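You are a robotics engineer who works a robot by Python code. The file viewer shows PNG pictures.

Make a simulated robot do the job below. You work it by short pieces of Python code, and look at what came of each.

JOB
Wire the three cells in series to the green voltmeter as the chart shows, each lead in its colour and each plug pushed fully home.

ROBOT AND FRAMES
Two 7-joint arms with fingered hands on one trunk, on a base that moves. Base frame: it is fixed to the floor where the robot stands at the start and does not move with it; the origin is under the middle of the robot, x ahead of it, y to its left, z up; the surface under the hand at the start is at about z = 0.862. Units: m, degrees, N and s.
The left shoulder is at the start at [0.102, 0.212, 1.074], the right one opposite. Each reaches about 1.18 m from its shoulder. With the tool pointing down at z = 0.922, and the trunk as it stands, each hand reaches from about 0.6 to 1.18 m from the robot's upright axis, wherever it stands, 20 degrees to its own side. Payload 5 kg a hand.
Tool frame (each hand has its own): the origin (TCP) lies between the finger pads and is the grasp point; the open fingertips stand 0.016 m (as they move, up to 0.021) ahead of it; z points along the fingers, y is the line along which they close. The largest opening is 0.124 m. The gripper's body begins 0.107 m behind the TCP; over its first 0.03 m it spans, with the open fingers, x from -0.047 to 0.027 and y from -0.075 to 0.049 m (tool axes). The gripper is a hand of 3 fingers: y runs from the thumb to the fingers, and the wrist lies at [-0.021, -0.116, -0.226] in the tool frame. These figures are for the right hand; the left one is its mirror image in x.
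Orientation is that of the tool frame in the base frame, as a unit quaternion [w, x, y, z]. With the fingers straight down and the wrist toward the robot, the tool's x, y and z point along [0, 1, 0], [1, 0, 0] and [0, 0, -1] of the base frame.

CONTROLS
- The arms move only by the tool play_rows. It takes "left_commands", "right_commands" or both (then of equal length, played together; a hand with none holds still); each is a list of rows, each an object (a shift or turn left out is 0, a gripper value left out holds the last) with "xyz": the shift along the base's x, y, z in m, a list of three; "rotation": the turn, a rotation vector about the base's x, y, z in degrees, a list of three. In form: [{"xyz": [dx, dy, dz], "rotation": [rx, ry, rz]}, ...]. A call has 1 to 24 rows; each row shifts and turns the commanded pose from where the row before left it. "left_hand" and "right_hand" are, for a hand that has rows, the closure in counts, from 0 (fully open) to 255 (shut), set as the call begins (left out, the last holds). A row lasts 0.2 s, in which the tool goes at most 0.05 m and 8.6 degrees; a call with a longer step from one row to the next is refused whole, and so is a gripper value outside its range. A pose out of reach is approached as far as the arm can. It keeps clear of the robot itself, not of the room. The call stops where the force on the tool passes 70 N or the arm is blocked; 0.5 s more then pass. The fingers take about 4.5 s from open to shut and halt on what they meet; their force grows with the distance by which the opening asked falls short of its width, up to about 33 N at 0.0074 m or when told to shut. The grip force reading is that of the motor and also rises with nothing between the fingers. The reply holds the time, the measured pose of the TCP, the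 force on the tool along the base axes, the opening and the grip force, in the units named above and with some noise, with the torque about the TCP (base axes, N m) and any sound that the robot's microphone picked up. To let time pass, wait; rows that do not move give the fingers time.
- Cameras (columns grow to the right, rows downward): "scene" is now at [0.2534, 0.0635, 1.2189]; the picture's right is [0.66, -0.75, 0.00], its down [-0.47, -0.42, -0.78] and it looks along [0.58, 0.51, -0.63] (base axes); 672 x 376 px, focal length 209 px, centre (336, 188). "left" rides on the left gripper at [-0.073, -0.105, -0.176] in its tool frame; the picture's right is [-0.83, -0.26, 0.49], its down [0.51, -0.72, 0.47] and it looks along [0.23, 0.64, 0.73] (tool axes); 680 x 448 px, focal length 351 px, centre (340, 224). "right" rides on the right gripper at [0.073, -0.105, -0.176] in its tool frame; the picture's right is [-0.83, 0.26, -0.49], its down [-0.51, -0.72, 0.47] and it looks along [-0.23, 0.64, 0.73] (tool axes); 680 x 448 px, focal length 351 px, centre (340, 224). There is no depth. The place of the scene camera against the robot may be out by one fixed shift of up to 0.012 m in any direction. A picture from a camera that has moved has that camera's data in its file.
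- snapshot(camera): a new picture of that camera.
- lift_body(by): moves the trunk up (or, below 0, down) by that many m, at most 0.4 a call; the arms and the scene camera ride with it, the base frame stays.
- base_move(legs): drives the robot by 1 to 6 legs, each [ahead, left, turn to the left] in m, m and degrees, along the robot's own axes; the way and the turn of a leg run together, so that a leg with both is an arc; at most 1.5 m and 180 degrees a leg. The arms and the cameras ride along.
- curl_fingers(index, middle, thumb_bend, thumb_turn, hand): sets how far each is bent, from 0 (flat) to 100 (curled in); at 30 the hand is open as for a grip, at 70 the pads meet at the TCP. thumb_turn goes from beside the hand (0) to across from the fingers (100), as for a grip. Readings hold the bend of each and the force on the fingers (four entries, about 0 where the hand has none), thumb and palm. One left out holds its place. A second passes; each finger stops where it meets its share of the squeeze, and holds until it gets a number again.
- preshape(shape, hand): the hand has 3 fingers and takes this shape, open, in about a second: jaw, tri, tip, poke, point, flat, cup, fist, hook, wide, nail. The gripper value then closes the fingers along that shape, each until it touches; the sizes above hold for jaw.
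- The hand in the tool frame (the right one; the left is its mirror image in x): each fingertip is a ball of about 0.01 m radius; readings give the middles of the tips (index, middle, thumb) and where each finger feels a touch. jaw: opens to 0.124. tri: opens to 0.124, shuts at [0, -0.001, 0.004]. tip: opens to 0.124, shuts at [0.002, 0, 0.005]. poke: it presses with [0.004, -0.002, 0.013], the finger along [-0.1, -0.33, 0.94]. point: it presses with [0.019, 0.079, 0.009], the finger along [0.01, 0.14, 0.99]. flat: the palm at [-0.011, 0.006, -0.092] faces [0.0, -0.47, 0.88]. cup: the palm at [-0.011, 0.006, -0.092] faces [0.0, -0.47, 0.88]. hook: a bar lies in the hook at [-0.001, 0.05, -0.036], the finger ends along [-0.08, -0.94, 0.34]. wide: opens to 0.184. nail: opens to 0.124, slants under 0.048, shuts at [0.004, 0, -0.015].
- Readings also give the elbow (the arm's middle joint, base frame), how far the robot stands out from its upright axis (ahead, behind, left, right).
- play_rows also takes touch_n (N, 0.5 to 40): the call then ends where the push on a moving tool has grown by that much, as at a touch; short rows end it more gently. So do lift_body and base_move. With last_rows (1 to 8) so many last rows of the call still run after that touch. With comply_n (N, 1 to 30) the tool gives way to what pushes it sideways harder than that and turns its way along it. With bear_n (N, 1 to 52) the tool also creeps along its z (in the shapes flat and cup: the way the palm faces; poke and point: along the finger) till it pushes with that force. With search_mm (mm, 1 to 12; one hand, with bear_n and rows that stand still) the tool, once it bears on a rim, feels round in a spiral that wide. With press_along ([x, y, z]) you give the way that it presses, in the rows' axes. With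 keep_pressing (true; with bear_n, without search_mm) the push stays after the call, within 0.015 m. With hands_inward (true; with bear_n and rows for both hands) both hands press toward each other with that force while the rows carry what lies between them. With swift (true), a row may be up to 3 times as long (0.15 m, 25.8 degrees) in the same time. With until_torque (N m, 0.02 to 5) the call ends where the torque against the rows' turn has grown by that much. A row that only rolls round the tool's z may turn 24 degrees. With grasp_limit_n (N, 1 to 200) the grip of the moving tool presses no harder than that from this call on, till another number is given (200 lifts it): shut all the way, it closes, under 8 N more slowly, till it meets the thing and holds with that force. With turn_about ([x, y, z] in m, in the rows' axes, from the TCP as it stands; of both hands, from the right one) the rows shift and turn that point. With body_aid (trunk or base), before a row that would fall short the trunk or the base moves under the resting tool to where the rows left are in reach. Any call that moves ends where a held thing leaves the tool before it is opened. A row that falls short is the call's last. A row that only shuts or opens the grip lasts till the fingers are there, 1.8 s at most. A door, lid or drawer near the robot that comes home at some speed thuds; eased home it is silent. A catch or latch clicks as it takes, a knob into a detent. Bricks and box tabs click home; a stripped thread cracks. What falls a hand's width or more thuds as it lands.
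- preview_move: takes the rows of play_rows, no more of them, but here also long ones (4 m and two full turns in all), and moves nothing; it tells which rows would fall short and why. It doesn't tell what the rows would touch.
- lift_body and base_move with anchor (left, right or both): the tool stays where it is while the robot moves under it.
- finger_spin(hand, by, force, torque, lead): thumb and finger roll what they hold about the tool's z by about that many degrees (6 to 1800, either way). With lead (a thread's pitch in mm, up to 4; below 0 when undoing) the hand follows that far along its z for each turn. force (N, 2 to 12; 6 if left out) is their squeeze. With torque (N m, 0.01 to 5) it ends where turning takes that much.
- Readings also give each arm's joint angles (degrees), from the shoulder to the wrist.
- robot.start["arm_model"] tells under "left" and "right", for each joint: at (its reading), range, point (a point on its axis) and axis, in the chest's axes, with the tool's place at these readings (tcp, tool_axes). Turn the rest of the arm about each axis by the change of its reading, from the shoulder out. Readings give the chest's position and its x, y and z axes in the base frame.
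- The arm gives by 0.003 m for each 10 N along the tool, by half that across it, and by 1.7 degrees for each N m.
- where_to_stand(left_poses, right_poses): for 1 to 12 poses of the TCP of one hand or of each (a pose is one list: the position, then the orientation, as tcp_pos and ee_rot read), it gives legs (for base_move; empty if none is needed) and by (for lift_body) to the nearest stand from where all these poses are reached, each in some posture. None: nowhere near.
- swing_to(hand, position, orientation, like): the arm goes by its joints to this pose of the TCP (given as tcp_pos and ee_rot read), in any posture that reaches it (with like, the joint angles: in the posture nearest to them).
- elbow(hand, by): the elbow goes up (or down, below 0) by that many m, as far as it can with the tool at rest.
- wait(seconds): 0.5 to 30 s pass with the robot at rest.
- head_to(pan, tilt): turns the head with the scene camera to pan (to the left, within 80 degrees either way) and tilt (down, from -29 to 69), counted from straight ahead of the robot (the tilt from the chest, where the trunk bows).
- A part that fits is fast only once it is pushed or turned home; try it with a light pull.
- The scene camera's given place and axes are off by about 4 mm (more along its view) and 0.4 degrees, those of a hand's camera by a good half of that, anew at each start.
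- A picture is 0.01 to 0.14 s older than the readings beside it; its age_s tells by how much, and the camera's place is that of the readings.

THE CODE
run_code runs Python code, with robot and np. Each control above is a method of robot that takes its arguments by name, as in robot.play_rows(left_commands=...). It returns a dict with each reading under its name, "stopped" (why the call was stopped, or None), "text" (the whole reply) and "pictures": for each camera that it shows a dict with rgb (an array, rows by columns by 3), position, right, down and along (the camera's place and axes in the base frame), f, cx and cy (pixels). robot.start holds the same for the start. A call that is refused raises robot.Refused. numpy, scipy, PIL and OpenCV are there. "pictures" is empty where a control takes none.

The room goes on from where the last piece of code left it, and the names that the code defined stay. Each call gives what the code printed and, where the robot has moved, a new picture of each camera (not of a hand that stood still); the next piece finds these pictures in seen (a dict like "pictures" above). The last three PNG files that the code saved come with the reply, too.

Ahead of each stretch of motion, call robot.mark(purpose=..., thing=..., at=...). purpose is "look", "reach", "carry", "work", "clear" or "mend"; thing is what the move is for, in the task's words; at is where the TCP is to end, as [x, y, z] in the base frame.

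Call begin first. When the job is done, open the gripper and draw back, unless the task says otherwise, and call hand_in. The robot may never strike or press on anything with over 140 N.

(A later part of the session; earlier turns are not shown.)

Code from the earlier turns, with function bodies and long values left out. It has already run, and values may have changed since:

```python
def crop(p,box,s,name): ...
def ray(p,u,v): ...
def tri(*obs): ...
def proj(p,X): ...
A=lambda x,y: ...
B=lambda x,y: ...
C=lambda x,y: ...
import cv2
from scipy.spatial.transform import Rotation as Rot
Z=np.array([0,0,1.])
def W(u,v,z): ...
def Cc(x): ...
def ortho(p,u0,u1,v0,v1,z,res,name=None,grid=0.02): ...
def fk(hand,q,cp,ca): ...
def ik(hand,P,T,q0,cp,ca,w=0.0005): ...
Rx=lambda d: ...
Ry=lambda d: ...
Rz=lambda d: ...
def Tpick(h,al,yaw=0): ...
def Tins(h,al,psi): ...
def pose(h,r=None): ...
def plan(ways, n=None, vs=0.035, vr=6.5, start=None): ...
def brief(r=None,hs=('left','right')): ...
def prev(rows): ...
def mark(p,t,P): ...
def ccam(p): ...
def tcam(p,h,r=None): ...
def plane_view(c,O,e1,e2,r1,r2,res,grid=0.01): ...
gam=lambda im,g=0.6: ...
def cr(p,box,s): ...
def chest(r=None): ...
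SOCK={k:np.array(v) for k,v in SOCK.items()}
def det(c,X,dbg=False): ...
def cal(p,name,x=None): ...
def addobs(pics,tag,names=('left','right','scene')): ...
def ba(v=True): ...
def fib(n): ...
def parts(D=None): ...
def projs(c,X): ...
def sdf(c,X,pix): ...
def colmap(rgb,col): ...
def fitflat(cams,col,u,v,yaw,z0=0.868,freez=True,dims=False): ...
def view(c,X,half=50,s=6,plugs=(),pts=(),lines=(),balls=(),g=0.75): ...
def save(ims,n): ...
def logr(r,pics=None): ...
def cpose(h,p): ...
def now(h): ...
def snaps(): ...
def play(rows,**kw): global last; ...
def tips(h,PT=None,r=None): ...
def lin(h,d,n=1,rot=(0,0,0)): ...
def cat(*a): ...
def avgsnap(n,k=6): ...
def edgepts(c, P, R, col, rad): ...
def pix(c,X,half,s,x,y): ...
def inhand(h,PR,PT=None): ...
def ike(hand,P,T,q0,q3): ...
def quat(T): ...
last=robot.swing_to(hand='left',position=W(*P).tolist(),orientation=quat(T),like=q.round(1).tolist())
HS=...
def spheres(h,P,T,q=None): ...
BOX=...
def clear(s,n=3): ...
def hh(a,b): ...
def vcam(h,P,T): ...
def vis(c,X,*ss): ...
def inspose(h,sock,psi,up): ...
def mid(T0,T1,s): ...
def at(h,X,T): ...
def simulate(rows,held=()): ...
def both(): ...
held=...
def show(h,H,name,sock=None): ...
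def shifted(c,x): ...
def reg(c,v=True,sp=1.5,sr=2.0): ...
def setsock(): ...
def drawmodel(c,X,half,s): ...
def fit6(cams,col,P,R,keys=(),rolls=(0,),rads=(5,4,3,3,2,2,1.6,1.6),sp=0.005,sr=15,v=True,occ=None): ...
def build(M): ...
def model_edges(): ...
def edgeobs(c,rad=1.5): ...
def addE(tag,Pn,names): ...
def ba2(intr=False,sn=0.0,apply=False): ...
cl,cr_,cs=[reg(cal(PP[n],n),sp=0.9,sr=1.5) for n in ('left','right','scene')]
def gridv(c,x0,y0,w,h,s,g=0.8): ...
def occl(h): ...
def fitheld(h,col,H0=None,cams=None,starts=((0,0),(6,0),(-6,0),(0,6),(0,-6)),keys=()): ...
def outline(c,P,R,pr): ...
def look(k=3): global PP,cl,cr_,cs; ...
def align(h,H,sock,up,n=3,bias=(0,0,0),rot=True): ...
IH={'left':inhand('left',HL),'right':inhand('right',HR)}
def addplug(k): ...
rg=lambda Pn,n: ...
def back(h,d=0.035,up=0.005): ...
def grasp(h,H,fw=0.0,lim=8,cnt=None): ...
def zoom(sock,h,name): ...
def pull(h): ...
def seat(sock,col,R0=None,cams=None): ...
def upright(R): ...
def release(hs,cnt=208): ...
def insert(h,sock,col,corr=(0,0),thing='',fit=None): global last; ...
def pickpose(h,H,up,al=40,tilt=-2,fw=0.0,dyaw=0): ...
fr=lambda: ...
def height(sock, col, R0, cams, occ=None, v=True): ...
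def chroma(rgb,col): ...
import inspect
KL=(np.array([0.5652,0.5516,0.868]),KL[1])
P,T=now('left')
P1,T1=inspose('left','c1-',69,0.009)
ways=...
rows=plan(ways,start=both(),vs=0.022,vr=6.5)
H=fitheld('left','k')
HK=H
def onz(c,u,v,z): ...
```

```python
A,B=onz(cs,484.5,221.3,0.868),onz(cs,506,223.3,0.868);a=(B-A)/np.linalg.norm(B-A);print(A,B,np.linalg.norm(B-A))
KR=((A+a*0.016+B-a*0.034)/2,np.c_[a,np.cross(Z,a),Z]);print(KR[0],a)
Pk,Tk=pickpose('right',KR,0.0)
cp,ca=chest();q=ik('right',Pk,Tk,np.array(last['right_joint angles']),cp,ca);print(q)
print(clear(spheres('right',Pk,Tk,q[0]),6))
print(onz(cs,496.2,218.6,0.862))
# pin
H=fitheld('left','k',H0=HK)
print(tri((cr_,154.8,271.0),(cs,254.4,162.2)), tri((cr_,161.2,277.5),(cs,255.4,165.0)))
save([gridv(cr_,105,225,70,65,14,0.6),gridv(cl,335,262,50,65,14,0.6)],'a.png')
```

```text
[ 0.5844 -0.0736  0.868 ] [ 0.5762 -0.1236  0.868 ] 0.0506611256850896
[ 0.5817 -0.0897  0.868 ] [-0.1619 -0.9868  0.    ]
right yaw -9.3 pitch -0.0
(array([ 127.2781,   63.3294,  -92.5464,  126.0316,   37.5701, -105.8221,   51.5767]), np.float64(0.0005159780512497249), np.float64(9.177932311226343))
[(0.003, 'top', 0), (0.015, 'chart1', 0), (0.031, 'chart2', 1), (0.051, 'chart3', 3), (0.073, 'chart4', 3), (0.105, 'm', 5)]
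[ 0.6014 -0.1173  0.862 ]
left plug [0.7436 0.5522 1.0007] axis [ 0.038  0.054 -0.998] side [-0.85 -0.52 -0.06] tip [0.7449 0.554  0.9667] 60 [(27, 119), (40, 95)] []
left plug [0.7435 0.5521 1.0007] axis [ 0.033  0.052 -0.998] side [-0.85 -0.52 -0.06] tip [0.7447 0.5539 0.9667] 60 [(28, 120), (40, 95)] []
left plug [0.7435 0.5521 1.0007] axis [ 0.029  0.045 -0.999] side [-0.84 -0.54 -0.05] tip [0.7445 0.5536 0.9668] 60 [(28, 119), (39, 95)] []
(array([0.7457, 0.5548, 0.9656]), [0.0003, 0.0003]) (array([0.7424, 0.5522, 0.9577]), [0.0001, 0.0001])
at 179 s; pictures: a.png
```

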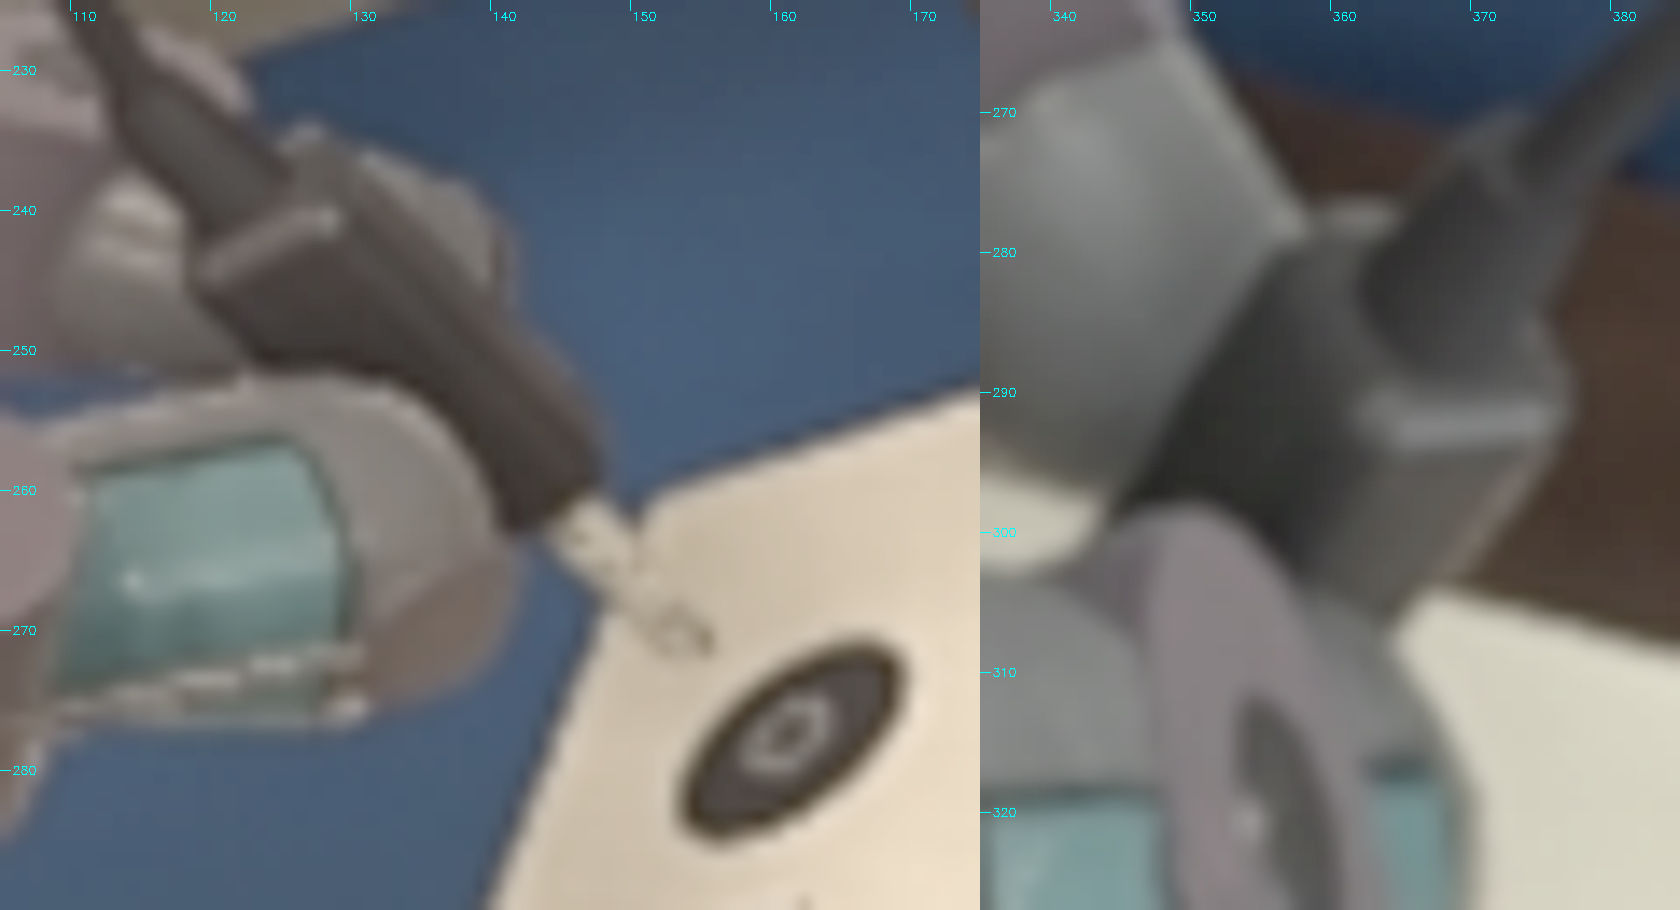

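```python
print([ (p[:,0].min().round(4),p[:,0].max().round(4),p[:,1].max().round(4)) for p in parts()])
src=inspect.getsource(fit6)
src=src.replace("def fit6(","def fit6k(").replace("ims=[ndi.gaussian_filter(chroma(c['rgb'],col),0.5) for c in cams]","ims=[[ndi.gaussian_filter(x,0.5) for x in kch(c['rgb'])] for c in cams]")
src=src.replace("val=ndi.map_coordinates(im,[pp[...,1]-.5,pp[...,0]-.5],order=3,mode='nearest',prefilter=False);gr=-np.gradient(val,axis=1)/0.1;j=gr.argmax(1)",
 "gr=np.sqrt(sum((np.gradient(ndi.map_coordinates(x,[pp[...,1]-.5,pp[...,0]-.5],order=3,mode='nearest',prefilter=False),axis=1)/0.1)**2 for x in im));j=gr.argmax(1)")
def kch(rgb):
    f=rgb.astype(float);return [f.mean(2),1.5*(f[...,0]-f[...,2]),1.5*(f[...,1]-(f[...,0]+f[...,2])/2)]
exec(src)
def fitk(h,H0=None,cams=None,starts=((0,0),(3,0),(-3,0),(0,3),(0,-3)),keys=(),rads=(3,3,2.5,2,2,2,1.6,1.6,1.6,1.3,1.3,1.3)):
    H0=H0 or held(h);out=[]
    import io,contextlib
    for a,b in starts:
        f=io.StringIO()
        with contextlib.redirect_stdout(f): H=fit6k(cams or [cl,cr_],'k',H0[0],H0[1]@Ry(a)@Rz(b),keys=keys,rads=rads,occ=occl(h))
        s=f.getvalue();out.append((int(s.split('] ')[4].split()[0]),s,H))
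    out.sort(key=lambda x:-x[0])
    for o in out: print(h,o[1],end='')
    return out[0][2]
H=fitk('left',HK)
H2=fitk('left',HK,keys=[(cr_,0.034,154.6,270.9),(cs,0.034,254.45,162.1,(0.25,0.6))])
show('left',H2,'a.png','c1-')
```

```text
[(np.float64(-0.016), np.float64(0.016), np.float64(0.006)), (np.float64(-0.026), np.float64(-0.016), np.float64(0.0039)), (np.float64(0.016), np.float64(0.0342), np.float64(0.002))]
left plug [0.7432 0.5518 1.0013] axis [ 0.     0.018 -1.   ] side [-0.89 -0.45 -0.01] tip [0.7433 0.5524 0.9673] 94 [(49, 122), (60, 97)] []
left plug [0.7432 0.5517 1.0013] axis [-0.001  0.017 -1.   ] side [-0.89 -0.46 -0.01] tip [0.7432 0.5523 0.9673] 93 [(49, 122), (59, 96)] []
left plug [0.7432 0.5517 1.0013] axis [-0.     0.017 -1.   ] side [-0.89 -0.46 -0.01] tip [0.7432 0.5523 0.9673] 93 [(48, 121), (59, 96)] []
left plug [0.7432 0.5517 1.0014] axis [-0.001  0.017 -1.   ] side [-0.89 -0.46 -0.01] tip [0.7432 0.5523 0.9674] 93 [(48, 121), (58, 96)] []
left plug [0.7432 0.5517 1.0014] axis [-0.001  0.017 -1.   ] side [-0.89 -0.46 -0.01] tip [0.7432 0.5523 0.9674] 93 [(48, 121), (58, 96)] []
left plug [0.7434 0.5519 1.0013] axis [ 0.015  0.04  -0.999] side [-0.91 -0.41 -0.03] tip [0.7439 0.5533 0.9674] 87 [(41, 119), (56, 95)] [[-0.2, -0.2], [-0.0, 0.3]]
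left plug [0.7434 0.5519 1.0014] axis [ 0.015  0.04  -0.999] side [-0.92 -0.4  -0.03] tip [0.7439 0.5533 0.9674] 87 [(40, 119), (56, 95)] [[-0.2, -0.2], [-0.0, 0.3]]
left plug [0.7434 0.5519 1.0014] axis [ 0.015  0.04  -0.999] side [-0.91 -0.4  -0.03] tip [0.7439 0.5533 0.9674] 87 [(41, 119), (56, 95)] [[-0.2, -0.2], [-0.0, 0.3]]
left plug [0.7434 0.5519 1.0013] axis [ 0.015  0.04  -0.999] side [-0.91 -0.4  -0.03] tip [0.7439 0.5533 0.9674] 87 [(41, 119), (56, 95)] [[-0.2, -0.2], [-0.0, 0.3]]
left plug [0.7434 0.5519 1.0013] axis [ 0.016  0.04  -0.999] side [-0.91 -0.41 -0.03] tip [0.7439 0.5533 0.9674] 87 [(42, 119), (56, 95)] [[-0.2, -0.2], [-0.0, 0.3]]
at 179 s; pictures: a.png
```

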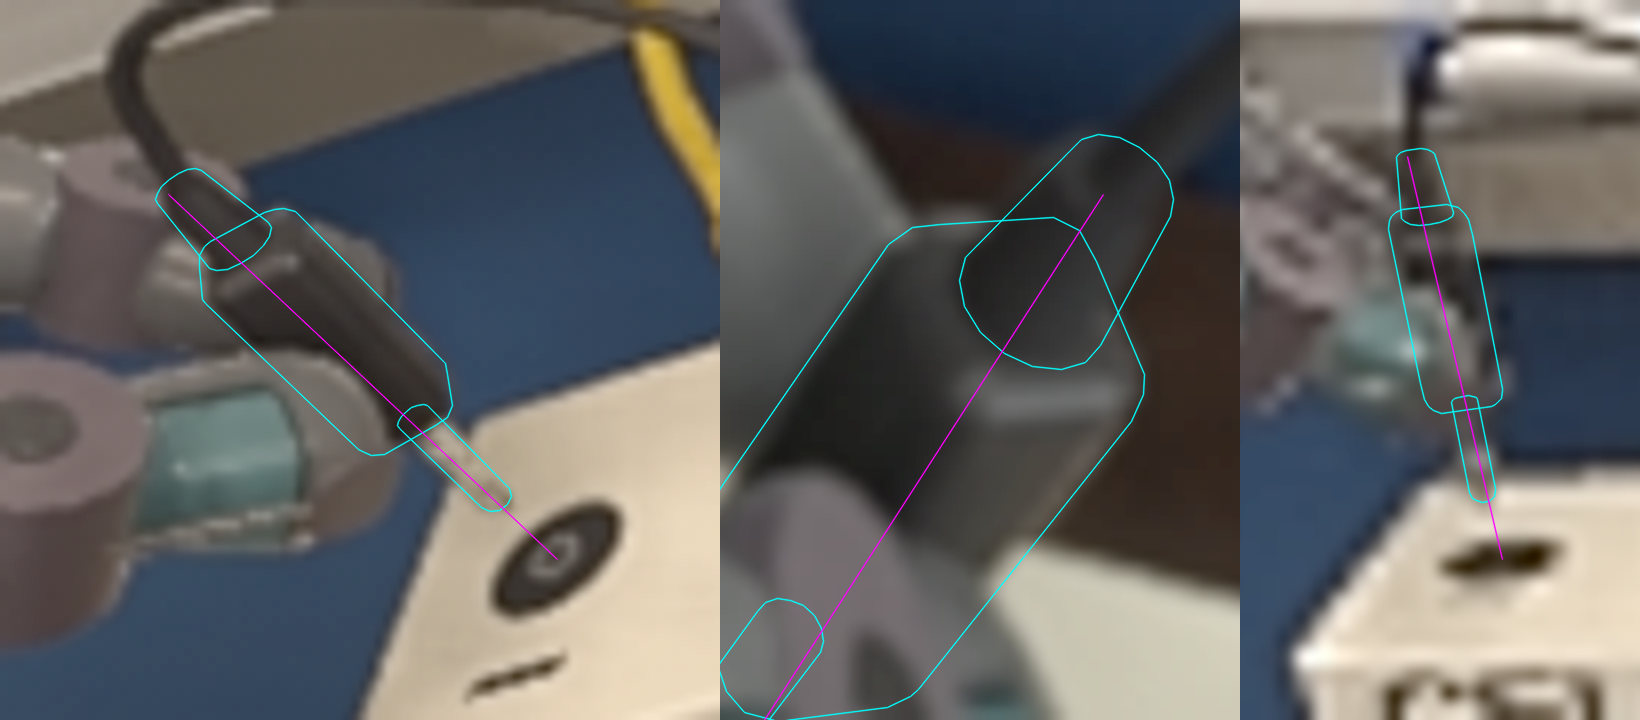

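```python
H=H2;IH['left']=inhand('left',H)
rows=align('left',H,'c1-',0.003,n=2,bias=(-0.0002,-0.0002,0))
mark('carry','black lead, left plug to cell 1 minus',now('left')[0]+[-0.001,0,-0.0065])
r=play(rows)
look(6);H=fitk('left');print(held('left')[0]+held('left')[1][:,0]*0.034)
show('left',H,'a.png','c1-');zoom('c1-','left','b.png')
```

```text
left shift [-1.3  0.  -7.3] turn [-2.3  0.9  0. ]
t 179.4 stopped: None
  >> left_touch: [[-0.0027, 0.0042, 0.0064], -, [-0.003, -0.008, 0.005]]
  >> left joints allow a turn about the tool's z of: [20.0, -150.0]
left P [0.7382 0.5628 0.9941] z [ 0.265 -0.743 -0.615] y [ 0.934  0.355 -0.027] F [ 0.1 -0.7  0.9] M [-0.02  0.02  0.01] w 0.0069 f 9.2 [7.9, 0.0, 0.1, 0.0, 8.0, 0.0]
    tips [[-0.0027, 0.0108, 0.0054], [0.0117, -0.0033, -0.0714], [-0.0006, -0.0159, 0.0032]] q [135.2, 69.8, -95.0, 109.4, 73.0, -34.8, 90.5] elb [0.2  0.96 1.1 ]
reg [-0.1  0.3 -0.3 -0.6 -1.3  0.9] n 292 inl 271 mad 0.1
reg [-0.1 -1.3  0.3 -0.5 -0.8 -0.3] n 244 inl 239 mad 0.11
reg [-0.5  0.1  0.1  0.4  0.2 -0.1] n 388 inl 337 mad 0.18
left plug [0.7417 0.5519 0.9943] axis [ 0.009  0.003 -1.   ] side [-0.89 -0.46 -0.01] tip [0.742  0.552  0.9603] 87 [(34, 120), (55, 94)] []
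left plug [0.7418 0.5519 0.9944] axis [ 0.001  0.005 -1.   ] side [-0.91 -0.41 -0.  ] tip [0.7418 0.5521 0.9604] 85 [(41, 119), (52, 95)] []
left plug [0.7418 0.5519 0.9944] axis [ 0.001  0.006 -1.   ] side [-0.91 -0.41 -0.  ] tip [0.7418 0.5521 0.9604] 84 [(41, 120), (52, 95)] []
left plug [0.7418 0.5519 0.9944] axis [ 0.001  0.005 -1.   ] side [-0.91 -0.41 -0.  ] tip [0.7418 0.5521 0.9604] 84 [(40, 119), (52, 95)] []
left plug [0.7418 0.5519 0.9945] axis [-0.     0.006 -1.   ] side [-0.91 -0.4  -0.  ] tip [0.7418 0.5521 0.9605] 84 [(42, 120), (52, 95)] []
[0.7412 0.5522 0.9604]
at 180 s; pictures: scene, left, a.png, b.png
```

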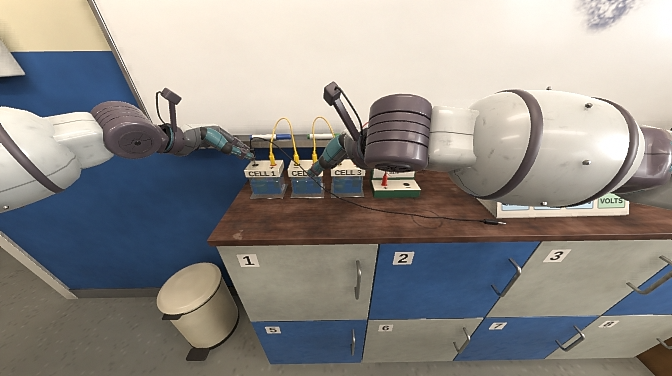

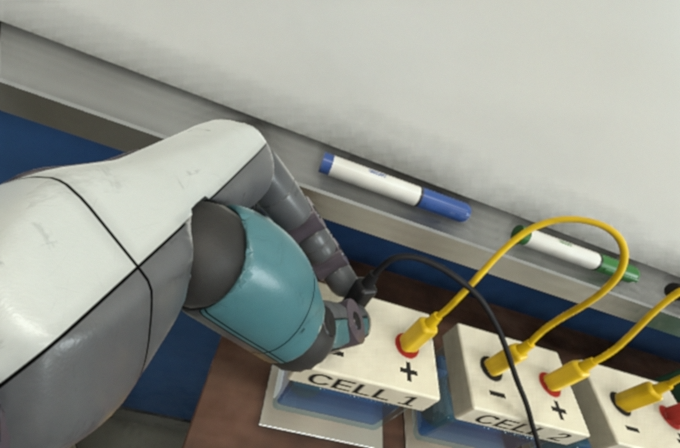

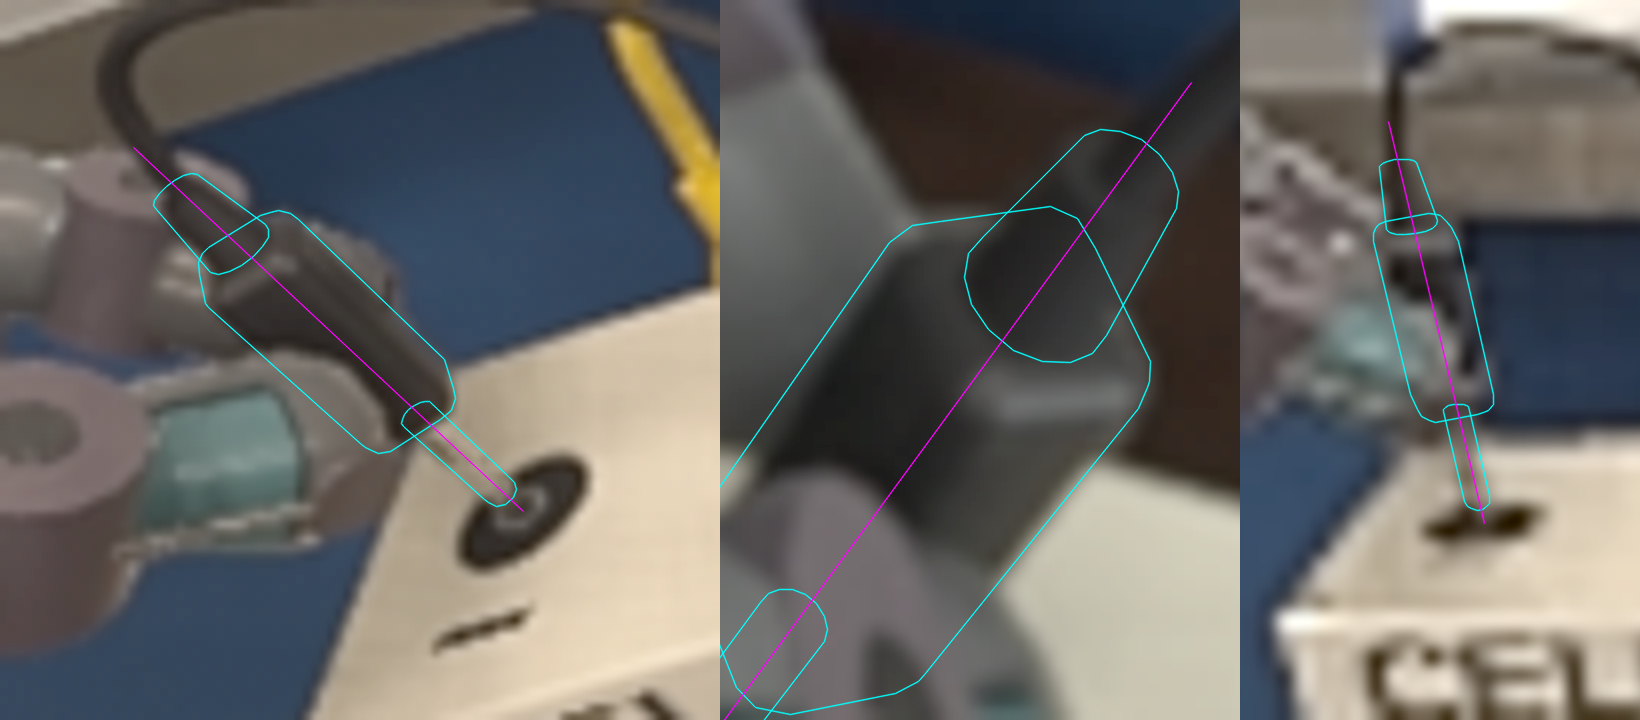

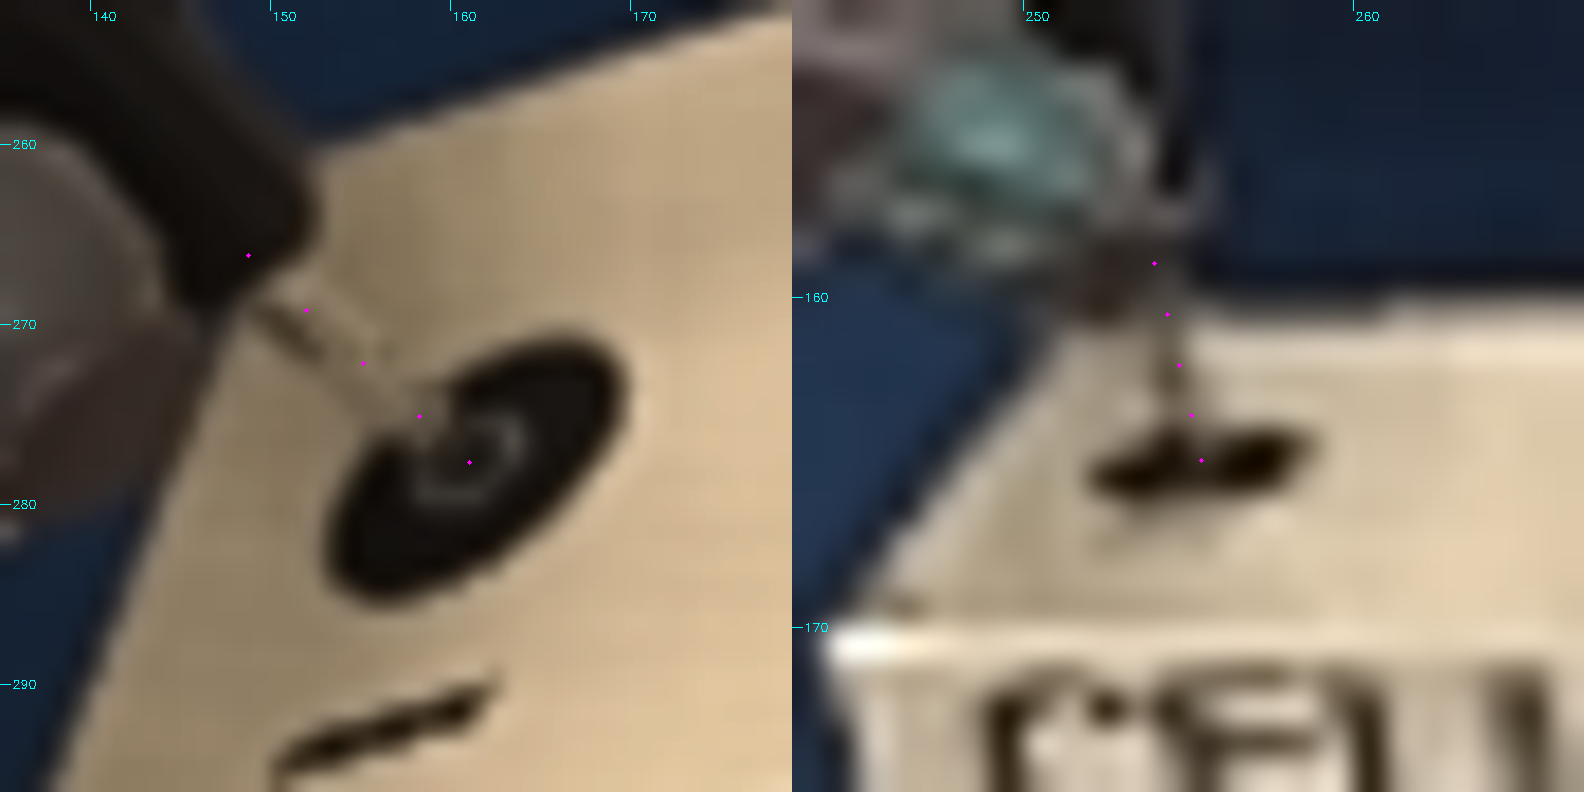

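```python
IH['left']=inhand('left',H)
H=insert('left','c1-','k',(0.0,-0.0002),'black lead, plug into cell 1 minus',fit=lambda:fitk('left',starts=((0,0),)))
```

```text
t 181.7 stopped: None
  >> left_mean force: [-0.16, 0.15, 0.8]
  >> left_touch: [[-0.0028, 0.0043, 0.0054], -, [-0.0023, -0.0085, 0.0044]]
  >> right_mean force: [-0.1, 0.12, -0.08]
  >> left joints allow a turn about the tool's z of: [20.0, -150.0]
left P [0.7396 0.563  0.9866] z [ 0.265 -0.743 -0.615] y [ 0.934  0.355 -0.027] F [0.  0.4 2.1] M [-0.   -0.01  0.01] w 0.0075 f 8.9 [11.1, 0.0, 0.0, 0.0, 10.4, 0.1]
    tips [[-0.0027, 0.0108, 0.0054], [0.0115, -0.0031, -0.0711], [-0.0014, -0.0147, 0.003]] q [134.4, 69.9, -95.0, 109.4, 72.0, -34.2, 90.9] elb [0.2  0.96 1.1 ]
reg [ 0.2 -0.4 -1.4 -0.  -1.3  0.8] n 275 inl 259 mad 0.18
reg [-0.1 -1.3  0.5 -0.5 -0.4 -0. ] n 243 inl 230 mad 0.1
reg [-0.4  0.3  0.2  0.4  0.3 -0.3] n 370 inl 323 mad 0.18
left plug [0.7416 0.5528 0.9865] axis [ 0.035 -0.006 -0.999] side [-0.87 -0.48 -0.03] tip [0.7428 0.5526 0.9525] 85 [(39, 116), (57, 91)] []
depth 0.004958697158725989 0.003988930430742443
t 185.7 stopped: None
  >> left_mean force: [1.08, 0.46, 10.58]
  >> left_touch: [[-0.0029, 0.0036, 0.0048], -, [-0.0037, -0.0081, 0.004]]
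  >> right_mean force: [-0.14, 0.09, 0.0]
  >> left joints allow a turn about the tool's z of: [20.0, -150.0]
  >> heard: snap
left P [0.7365 0.5626 0.972 ] z [ 0.268 -0.746 -0.61 ] y [ 0.936  0.351 -0.018] F [ 1.6 -0.3 14.3] M [-0.05 -0.02 -0.02] w 0.0085 f 19.8 [20.2, 0.0, 0.0, 0.0, 19.0, 0.1]
    tips [[-0.0025, 0.0099, 0.0047], [0.0115, -0.0031, -0.0711], [-0.0019, -0.0147, 0.0033]] q [132.5, 70.0, -94.9, 109.4, 70.2, -32.5, 91.7] elb [0.2  0.96 1.09]
reg [-0.8 -0.3 -1.1  0.4 -1.4  1.4] n 248 inl 225 mad 0.18
reg [-0.  -2.1  0.7 -1.8 -0.7  0.6] n 220 inl 214 mad 0.11
reg [-0.2  0.   0.2  0.4  0.3 -0.2] n 365 inl 314 mad 0.12
left plug [0.742  0.5527 0.9728] axis [ 0.021 -0.017 -1.   ] side [-0.85 -0.53 -0.01] tip [0.7427 0.5521 0.9388] 87 [(47, 120), (46, 88)] []
depth 0.018708439600379934
t 187.6 stopped: None
  >> left_mean force: [-1.2, -0.68, -2.11]
  >> left_touch: [[-0.0033, 0.0043, 0.0054], -, [-0.0007, -0.0075, 0.0052]]
  >> right_mean force: [-0.03, 0.33, -0.2]
  >> left joints allow a turn about the tool's z of: [20.0, -150.0]
left P [0.7382 0.5619 0.9743] z [ 0.262 -0.741 -0.618] y [ 0.935  0.353 -0.027] F [-1.8  0.8 -3.2] M [ 0.01  0.03 -0.01] w 0.0079 f 19.9 [11.4, 0.0, 0.1, 0.1, 12.1, 0.0]
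    tips [[-0.0041, 0.0105, 0.0051], [0.0122, -0.003, -0.0721], [0.0009, -0.0151, 0.0026]] q [132.7, 69.8, -94.3, 109.5, 70.8, -33.8, 91.4] elb [0.2  0.96 1.09]
reg [-0.8 -0.7 -0.6  0.3 -1.5  0.6] n 239 inl 219 mad 0.19
reg [ 0.5 -0.3  0.2 -1.3 -0.2  1.6] n 226 inl 219 mad 0.1
reg [-0.7  0.2  0.4  0.3  0.4 -0.1] n 364 inl 314 mad 0.18
left plug [0.7423 0.5516 0.9737] axis [ 0.015  0.007 -1.   ] side [-0.82 -0.57 -0.02] tip [0.7428 0.5518 0.9397] 72 [(47, 117), (37, 88)] []
depth after pull 0.01782639718846224
OK
at 188 s; pictures: scene, left, a.png
```

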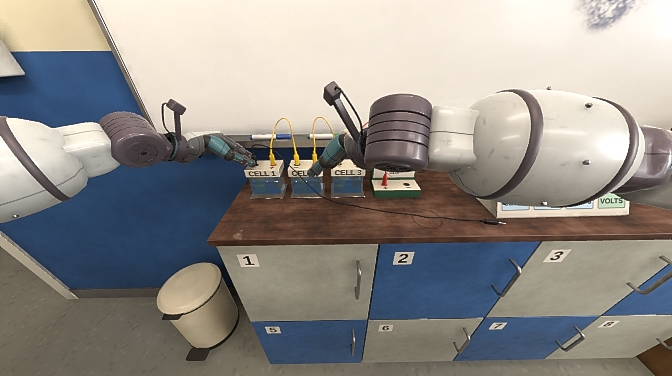

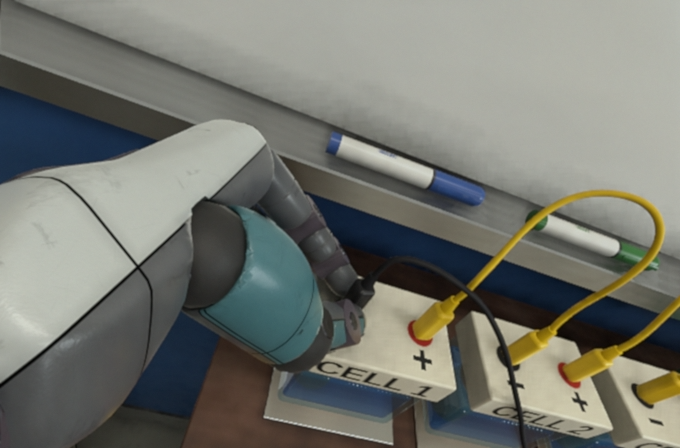

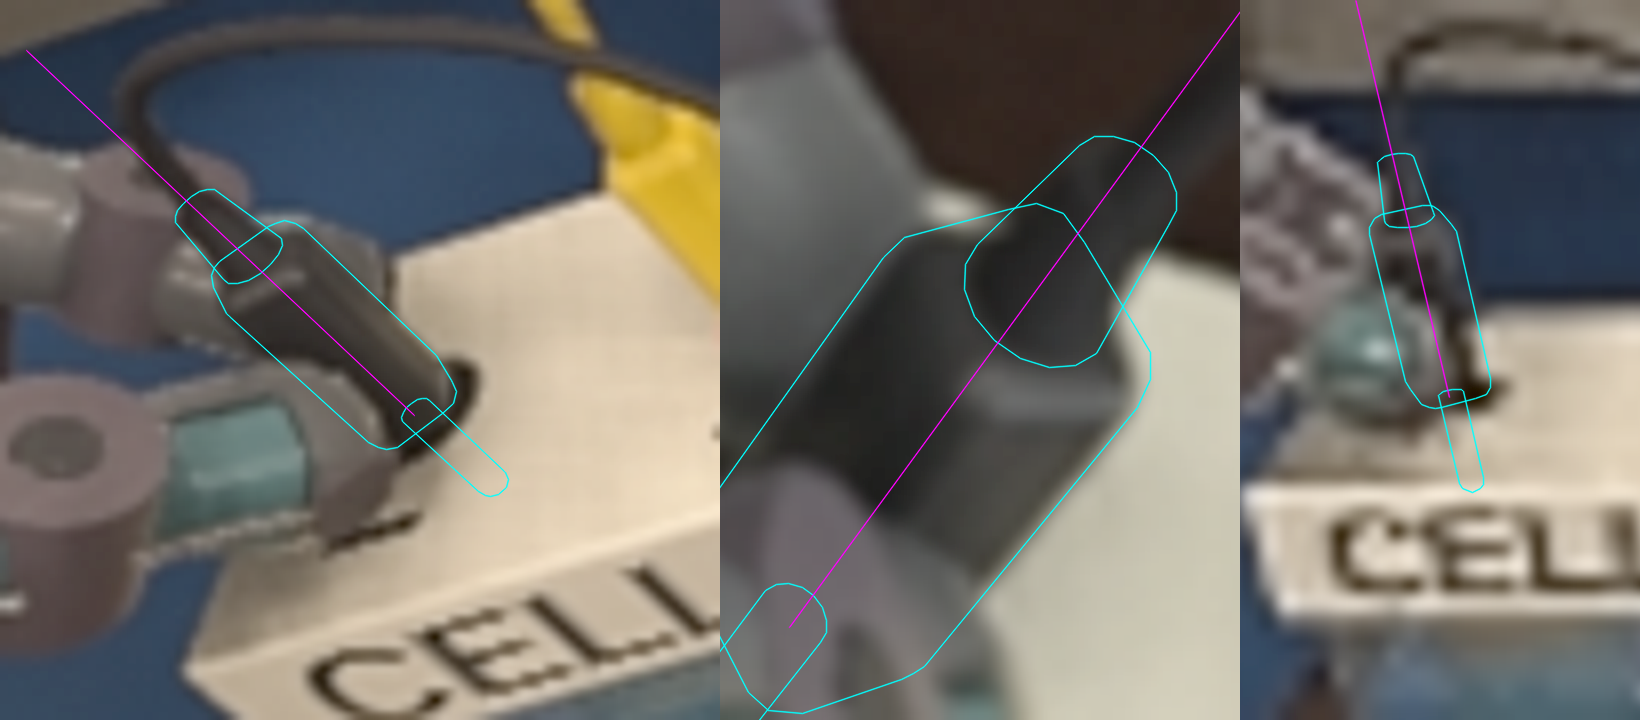

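```python
look(4)
save([cl['rgb'],cr_['rgb']],'a.png')
save([gridv(cs,240,130,280,110,6,0.8)],'b.png')
print(HS.round(3))
```

```text
reg [-0.8 -0.7 -0.6  0.4 -1.5  0.6] n 239 inl 219 mad 0.18
reg [ 0.5 -0.3  0.2 -1.3 -0.2  1.5] n 221 inl 214 mad 0.1
reg [-0.7  0.2  0.4  0.3  0.3 -0.1] n 365 inl 314 mad 0.18
[[ 0.003  0.014  0.005  0.01 ]
 [ 0.006  0.024 -0.012  0.012]
 [ 0.008  0.031 -0.025  0.011]
 [ 0.01   0.038 -0.038  0.014]
 [ 0.012  0.039 -0.063  0.013]
 [ 0.015  0.038 -0.088  0.017]
 [-0.017  0.038 -0.09   0.018]
 [-0.015  0.033 -0.067  0.013]
 [-0.014  0.025 -0.045  0.014]
 [-0.013  0.    -0.048  0.012]
 [-0.012 -0.003 -0.071  0.01 ]
 [ 0.    -0.014  0.003  0.011]
 [ 0.    -0.024 -0.012  0.014]
 [ 0.    -0.033 -0.027  0.012]
 [ 0.    -0.042 -0.042  0.017]
 [ 0.005 -0.038 -0.07   0.024]
 [ 0.008 -0.03  -0.1    0.022]
 [-0.005  0.01  -0.11   0.032]
 [-0.01  -0.025 -0.125  0.034]
 [-0.02  -0.06  -0.15   0.038]
 [-0.021 -0.083 -0.182  0.045]
 [-0.021 -0.116 -0.226  0.058]
 [ 0.078 -0.113 -0.186  0.028]
 [ 0.03  -0.1   -0.185  0.02 ]]
at 188 s; pictures: a.png, b.png
```

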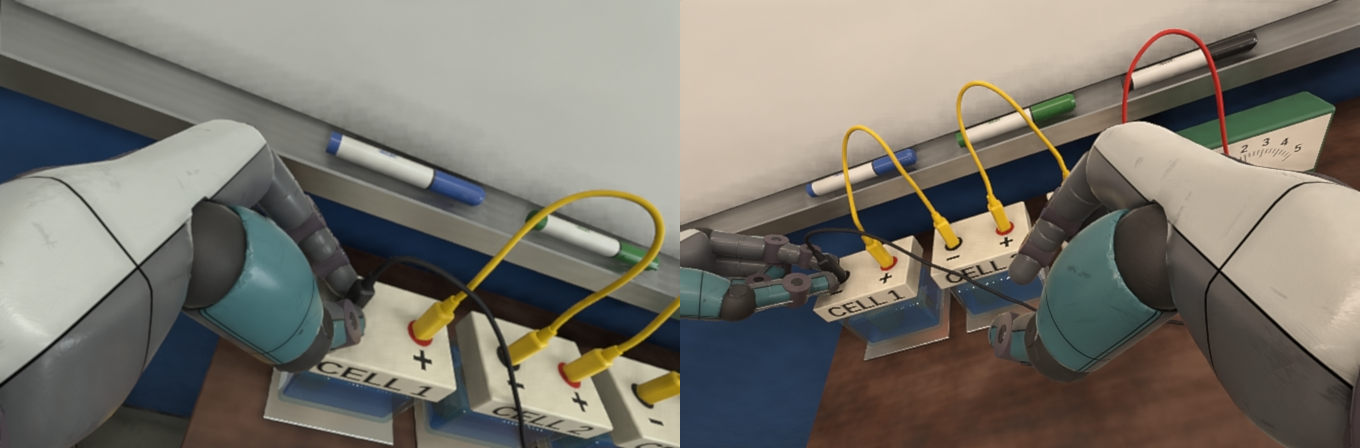

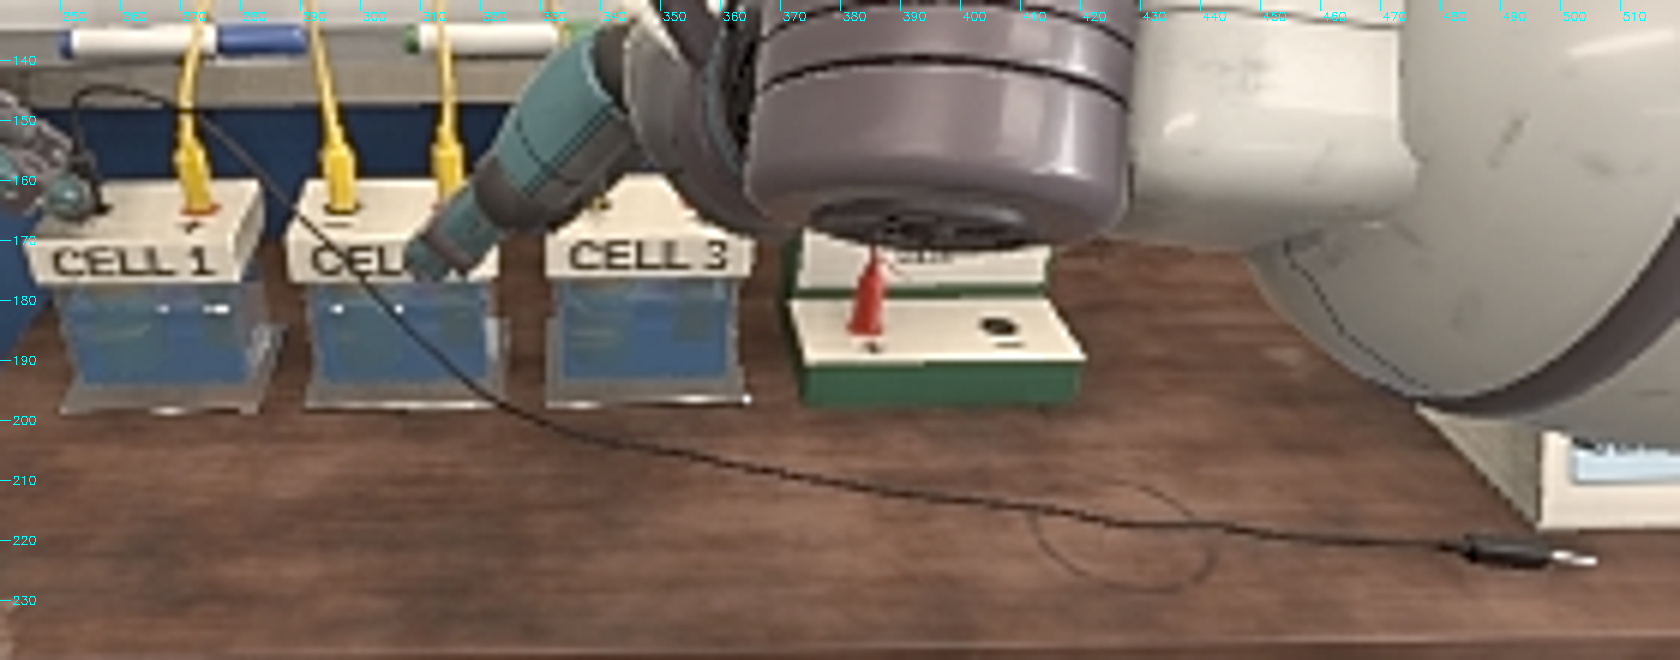

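```python
cord=np.array([(0.742,0.552,1.015),(0.728,0.50,1.008),(0.708,0.43,0.945),(0.69,0.36,0.885),(0.675,0.30,0.865)])
for i in range(4):
    for j,t in enumerate((0,.33,.67)):
        X=cord[i]+(cord[i+1]-cord[i])*t;BOX['k%d%d'%(i,j)]=(X-0.008,X+0.008)
IH['right']=(np.array([0.0055,0.0005,0.009]),inhand('right',KR,(Pk,Tk))[1]);print(IH['right'][1][:,0])
cp,ca=chest()
for psi in (40,45,50,55):
    Pi,Ti=inspose('right','v-',psi,-0.018);qi=ik('right',Pi,Ti,np.array(last['right_joint angles']),cp,ca)
    print(psi,clear(spheres('right',Pi,Ti,qi[0]),5),qi[0].round(),qi[2].round())
Pi,Ti=inspose('right','v-',45,0.004);qi=ik('right',Pi,Ti,np.array(last['right_joint angles']),cp,ca)[0];sr_=spheres('right',Pi,Ti,qi)
X=SOCK['v-']+[0,0,0.004]
redp=np.array([np.r_[SOCK['v+']+[0,0,z],0.008 if z<0.04 else 0.003] for z in np.arange(0.005,0.15,0.005)])
print('scene',vis(cs,X,sr_),'own',vis(vcam('right',Pi,Ti),X,sr_))
for name,(Po,To) in {'old':at('left',[0.62,0.36,0.975],Tpick('left',-30,-15)),'a':at('left',[0.62,0.29,0.96],Tpick('left',-30,-15)),'b':at('left',[0.62,0.27,0.94],Tpick('left',-35,-10)),'c':at('left',[0.61,0.27,0.945],Tins('left',42,68)),'d':at('left',[0.61,0.25,0.935],Tins('left',42,75)),'e':at('left',[0.62,0.22,0.935],Tins('left',42,80))}.items():
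    qo=ik('left',Po,To,np.array(last['left_joint angles']),cp,ca);sl=spheres('left',Po,To,qo[0]);c=vcam('left',Po,To);d=X-c['position']
    print(name,c['position'].round(3),'dist',np.linalg.norm(d).round(3),'dir',(d/np.linalg.norm(d)).round(2),vis(c,X,sl),vis(c,X,sr_),vis(c,X,redp),vis(c,SOCK['v+']+[0,0,0.02],sl),'scene',vis(cs,X,sl),clear(sl,2),qo[0].round(),round(qo[2]))
print(cs['position'],vcam('right',Pi,Ti)['position'])
```

```text
[-0.766  -0.      0.6428]
code24:33: RuntimeWarning: invalid value encountered in arccos
  ax=np.cross(b,-Z);T=Rot.from_rotvec(ax/np.linalg.norm(ax)*np.arccos(-b[2])).as_matrix()@T
numpy/linalg/_linalg.py:2431: RuntimeWarning: invalid value encountered in det
  r = _umath_linalg.det(a, signature=signature)
Traceback (most recent call last):
  File "code84", line 9, in <module>
    Pi,Ti=inspose('right','v-',psi,-0.018);qi=ik('right',Pi,Ti,np.array(last['right_joint angles']),cp,ca)
                                              ~~^^^^^^^^^^^^^^^^^^^^^^^^^^^^^^^^^^^^^^^^^^^^^^^^^^^^^^^^^^
  File "code4", line 19, in ik
    r=least_squares(f,np.clip(q0,rg[:,0]+.1,rg[:,1]-.1),bounds=(rg[:,0],rg[:,1]),max_nfev=60)
  File "code4", line 18, in f
    return np.r_[(p-P)*10,Rot.from_matrix(t@T.T).as_rotvec()*2,0.03*((q-mid)/hw)**3]
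                          ~~~~~~~~~~~~~~~^^^^^^^
numpy.linalg.LinAlgError: SVD did not converge
at 188 s; pictures: none, as the robot has not moved
```

```python
def inspose(h,sock,psi,up):
    p,R=IH[h];a=R[:,0];T=Tins(h,40,psi);b=T@a
    ax=np.cross(b,-Z);T=Rot.from_rotvec(ax/max(np.linalg.norm(ax),1e-9)*np.arccos(np.clip(-b[2],-1,1))).as_matrix()@T
    X=SOCK[sock] if isinstance(sock,str) else np.array(sock)
    return X+[0,0,up]-T@(p+a*0.034),T
for psi in (40,45,50,55):
    Pi,Ti=inspose('right','v-',psi,-0.018);qi=ik('right',Pi,Ti,np.array(last['right_joint angles']),cp,ca)
    print(psi,clear(spheres('right',Pi,Ti,qi[0]),5),qi[0].round(),qi[2].round())
Pi,Ti=inspose('right','v-',45,0.004);qi=ik('right',Pi,Ti,np.array(last['right_joint angles']),cp,ca)[0];sr_=spheres('right',Pi,Ti,qi)
X=SOCK['v-']+[0,0,0.004]
redp=np.array([np.r_[SOCK['v+']+[0,0,z],0.008 if z<0.04 else 0.003] for z in np.arange(0.005,0.15,0.005)])
print('scene',vis(cs,X,sr_),'own',vis(vcam('right',Pi,Ti),X,sr_))
CAND={'old':at('left',[0.62,0.36,0.975],Tpick('left',-30,-15)),'a':at('left',[0.62,0.29,0.96],Tpick('left',-30,-15)),'b':at('left',[0.62,0.27,0.94],Tpick('left',-35,-10)),'c':at('left',[0.61,0.27,0.945],Tins('left',42,68)),'d':at('left',[0.61,0.25,0.935],Tins('left',42,75)),'e':at('left',[0.62,0.22,0.935],Tins('left',42,80))}
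for name,(Po,To) in CAND.items():
    qo=ik('left',Po,To,np.array(last['left_joint angles']),cp,ca);sl=spheres('left',Po,To,qo[0]);c=vcam('left',Po,To);d=X-c['position']
    print(name,c['position'].round(3),'dist',np.linalg.norm(d).round(3),'dir',(d/np.linalg.norm(d)).round(2),vis(c,X,sl),vis(c,X,sr_)[1],vis(c,X,redp)[1],vis(c,SOCK['v+']+[0,0,0.02],sl),'scene',vis(cs,X,sl)[1],clear(sl,2),qo[0].round(),round(qo[2]))
print(cs['position'],vcam('right',Pi,Ti)['position'])
```

```text
40 [(0.006, 'm', 11), (0.011, 'mp', 0), (0.034, 'top', 11), (0.047, 'pv+', 11), (0.051, 'wv+', 11)] [ 85.  53. -44. 122.  25. -77. 120.] 22.0
45 [(0.006, 'm', 11), (0.008, 'mp', 1), (0.034, 'top', 11), (0.048, 'pv+', 11), (0.053, 'wv+', 11)] [ 86.  56. -45. 121.  29. -71. 117.] 23.0
50 [(0.006, 'm', 11), (0.006, 'mp', 1), (0.034, 'top', 11), (0.05, 'pv+', 11), (0.054, 'wv+', 11)] [ 87.  59. -46. 120.  34. -65. 113.] 24.0
55 [(0.004, 'mp', 1), (0.006, 'm', 11), (0.034, 'top', 11), (0.051, 'pv+', 11), (0.056, 'wv+', 11)] [ 89.  61. -49. 118.  39. -58. 109.] 26.0
scene ([407.0, 183.0], 0.01) own ([346.0, 324.0], -0.012)
old [0.527 0.414 1.167] dist 0.469 dir [ 0.43 -0.69 -0.58] ([489.0, 161.0], 0.05) 0.012 0.03 ([448.0, 171.0], 0.05) scene 0.202 [(0.05, 'wc2-', 6), (0.058, 'wc2+', 5)] [111.  51. -59. 116.  78. -66.  59.] 28
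a [0.527 0.344 1.152] dist 0.414 dir [ 0.49 -0.61 -0.62] ([447.0, 171.0], 0.05) 0.01 0.036 ([399.0, 182.0], 0.04) scene 0.138 [(0.054, 'c3', 3), (0.055, 'wc2+', 6)] [112.  44. -63. 116.  71. -66.  66.] 28
b [0.526 0.332 1.129] dist 0.394 dir [ 0.52 -0.61 -0.59] ([447.0, 179.0], 0.05) 0.01 0.037 ([395.0, 183.0], 0.039) scene 0.124 [(0.042, 'c3', 3), (0.05, 'c2', 6)] [108.  43. -62. 118.  65. -64.  74.] 26
c [0.481 0.311 1.119] dist 0.401 dir [ 0.62 -0.55 -0.56] ([508.0, 273.0], 0.05) 0.01 0.044 ([453.0, 245.0], 0.045) scene 0.091 [(0.065, 'c3', 3), (0.072, 'top', 11)] [ 98.  39. -58. 131.  33. -81. 116.] 13
d [0.487 0.307 1.109] dist 0.389 dir [ 0.63 -0.56 -0.55] ([478.0, 244.0], 0.05) 0.011 0.044 ([424.0, 220.0], 0.041) scene 0.089 [(0.058, 'c3', 3), (0.062, 'top', 11)] [ 96.  38. -56. 129.  36. -75. 109.] 15
e [0.503 0.287 1.109] dist 0.369 dir [ 0.62 -0.53 -0.58] ([443.0, 236.0], 0.043) 0.009 0.045 ([385.0, 216.0], 0.032) scene 0.077 [(0.046, 'c3', 3), (0.062, 'top', 11)] [ 97.  36. -57. 125.  38. -72. 104.] 19
[0.1742 0.3095 1.2353] [0.587  0.0965 1.1005]
at 188 s; pictures: none, as the robot has not moved
```

```python
look(6)
KR=fit6k([cs],'k',KR[0],KR[1],rads=(1.5,1.3,1.2),v=True) and KR
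A,B=onz(cs,484.5,221.3,0.868),onz(cs,506,223.3,0.868);print(A,B)
Po,To=at('left',[0.62,0.27,0.95],Tpick('left',-35,-12))
Ph,Th=pickpose('right',KR,0.022)
def ways_():
    (Pl,Tl),(Pr,Tr)=now('left'),now('right')
    return {'left':[back('left',0.035,0.006),(np.array([0.645,0.53,1.02]),mid(Tl,To,0.3)),(np.array([0.62,0.38,0.99]),mid(Tl,To,0.75)),(Po,To)],
      'right':[(np.array([0.612,0.29,1.005]),mid(Tr,Th,0.04)),(np.array([0.59,0.11,0.975]),mid(Tr,Th,0.42)),(Ph+[-0.008,0.035,0.035],mid(Tr,Th,0.9)),(Ph,Th)]}
rows=plan(ways_(),start=both(),vs=0.028,vr=7);simulate(rows);prev(rows)
save([view(cs,KR[0],25,14,plugs=[KR])],'a.png')
```

```text
reg [-0.8 -0.6 -0.6  0.3 -1.5  0.6] n 239 inl 219 mad 0.19
reg [ 0.5 -0.3  0.2 -1.3 -0.2  1.5] n 222 inl 215 mad 0.1
reg [-0.7  0.1  0.4  0.3  0.3 -0. ] n 364 inl 314 mad 0.18
plug [ 0.5822 -0.0891  0.8675] axis [-0.111 -0.994 -0.007] side [ 0.99 -0.11 -0.01] tip [ 0.5785 -0.1229  0.8673] 26 [(28, 35)] []
[ 0.5844 -0.0737  0.868 ] [ 0.5762 -0.1237  0.868 ]
right yaw -9.3 pitch -0.0
{('left', 'pc1-'): (-0.001, 11, 0), ('left', 'wc1-'): (0.005, 11, 0), ('left', 'c1'): (0.014, 11, 0), ('left', 'k00'): (0.013, 0, 4), ('left', 'k01'): (0.021, 11, 0), 'hh': (0.166, (12, 22), 19), ('right', 'chart1'): (0.015, 0, 19)}
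20 rows: every row is in reach
left fingertips at the last pose, as now bent (base frame): [[0.5, 0.467, 0.951], [0.478, 0.522, 1.005], [0.474, 0.468, 0.95]]
right fingertips at the last pose, as now bent (base frame): [[0.598, 0.12, 0.898], [0.566, 0.142, 0.954], [0.556, 0.111, 0.899]]
at 188 s; pictures: scene, a.png
```

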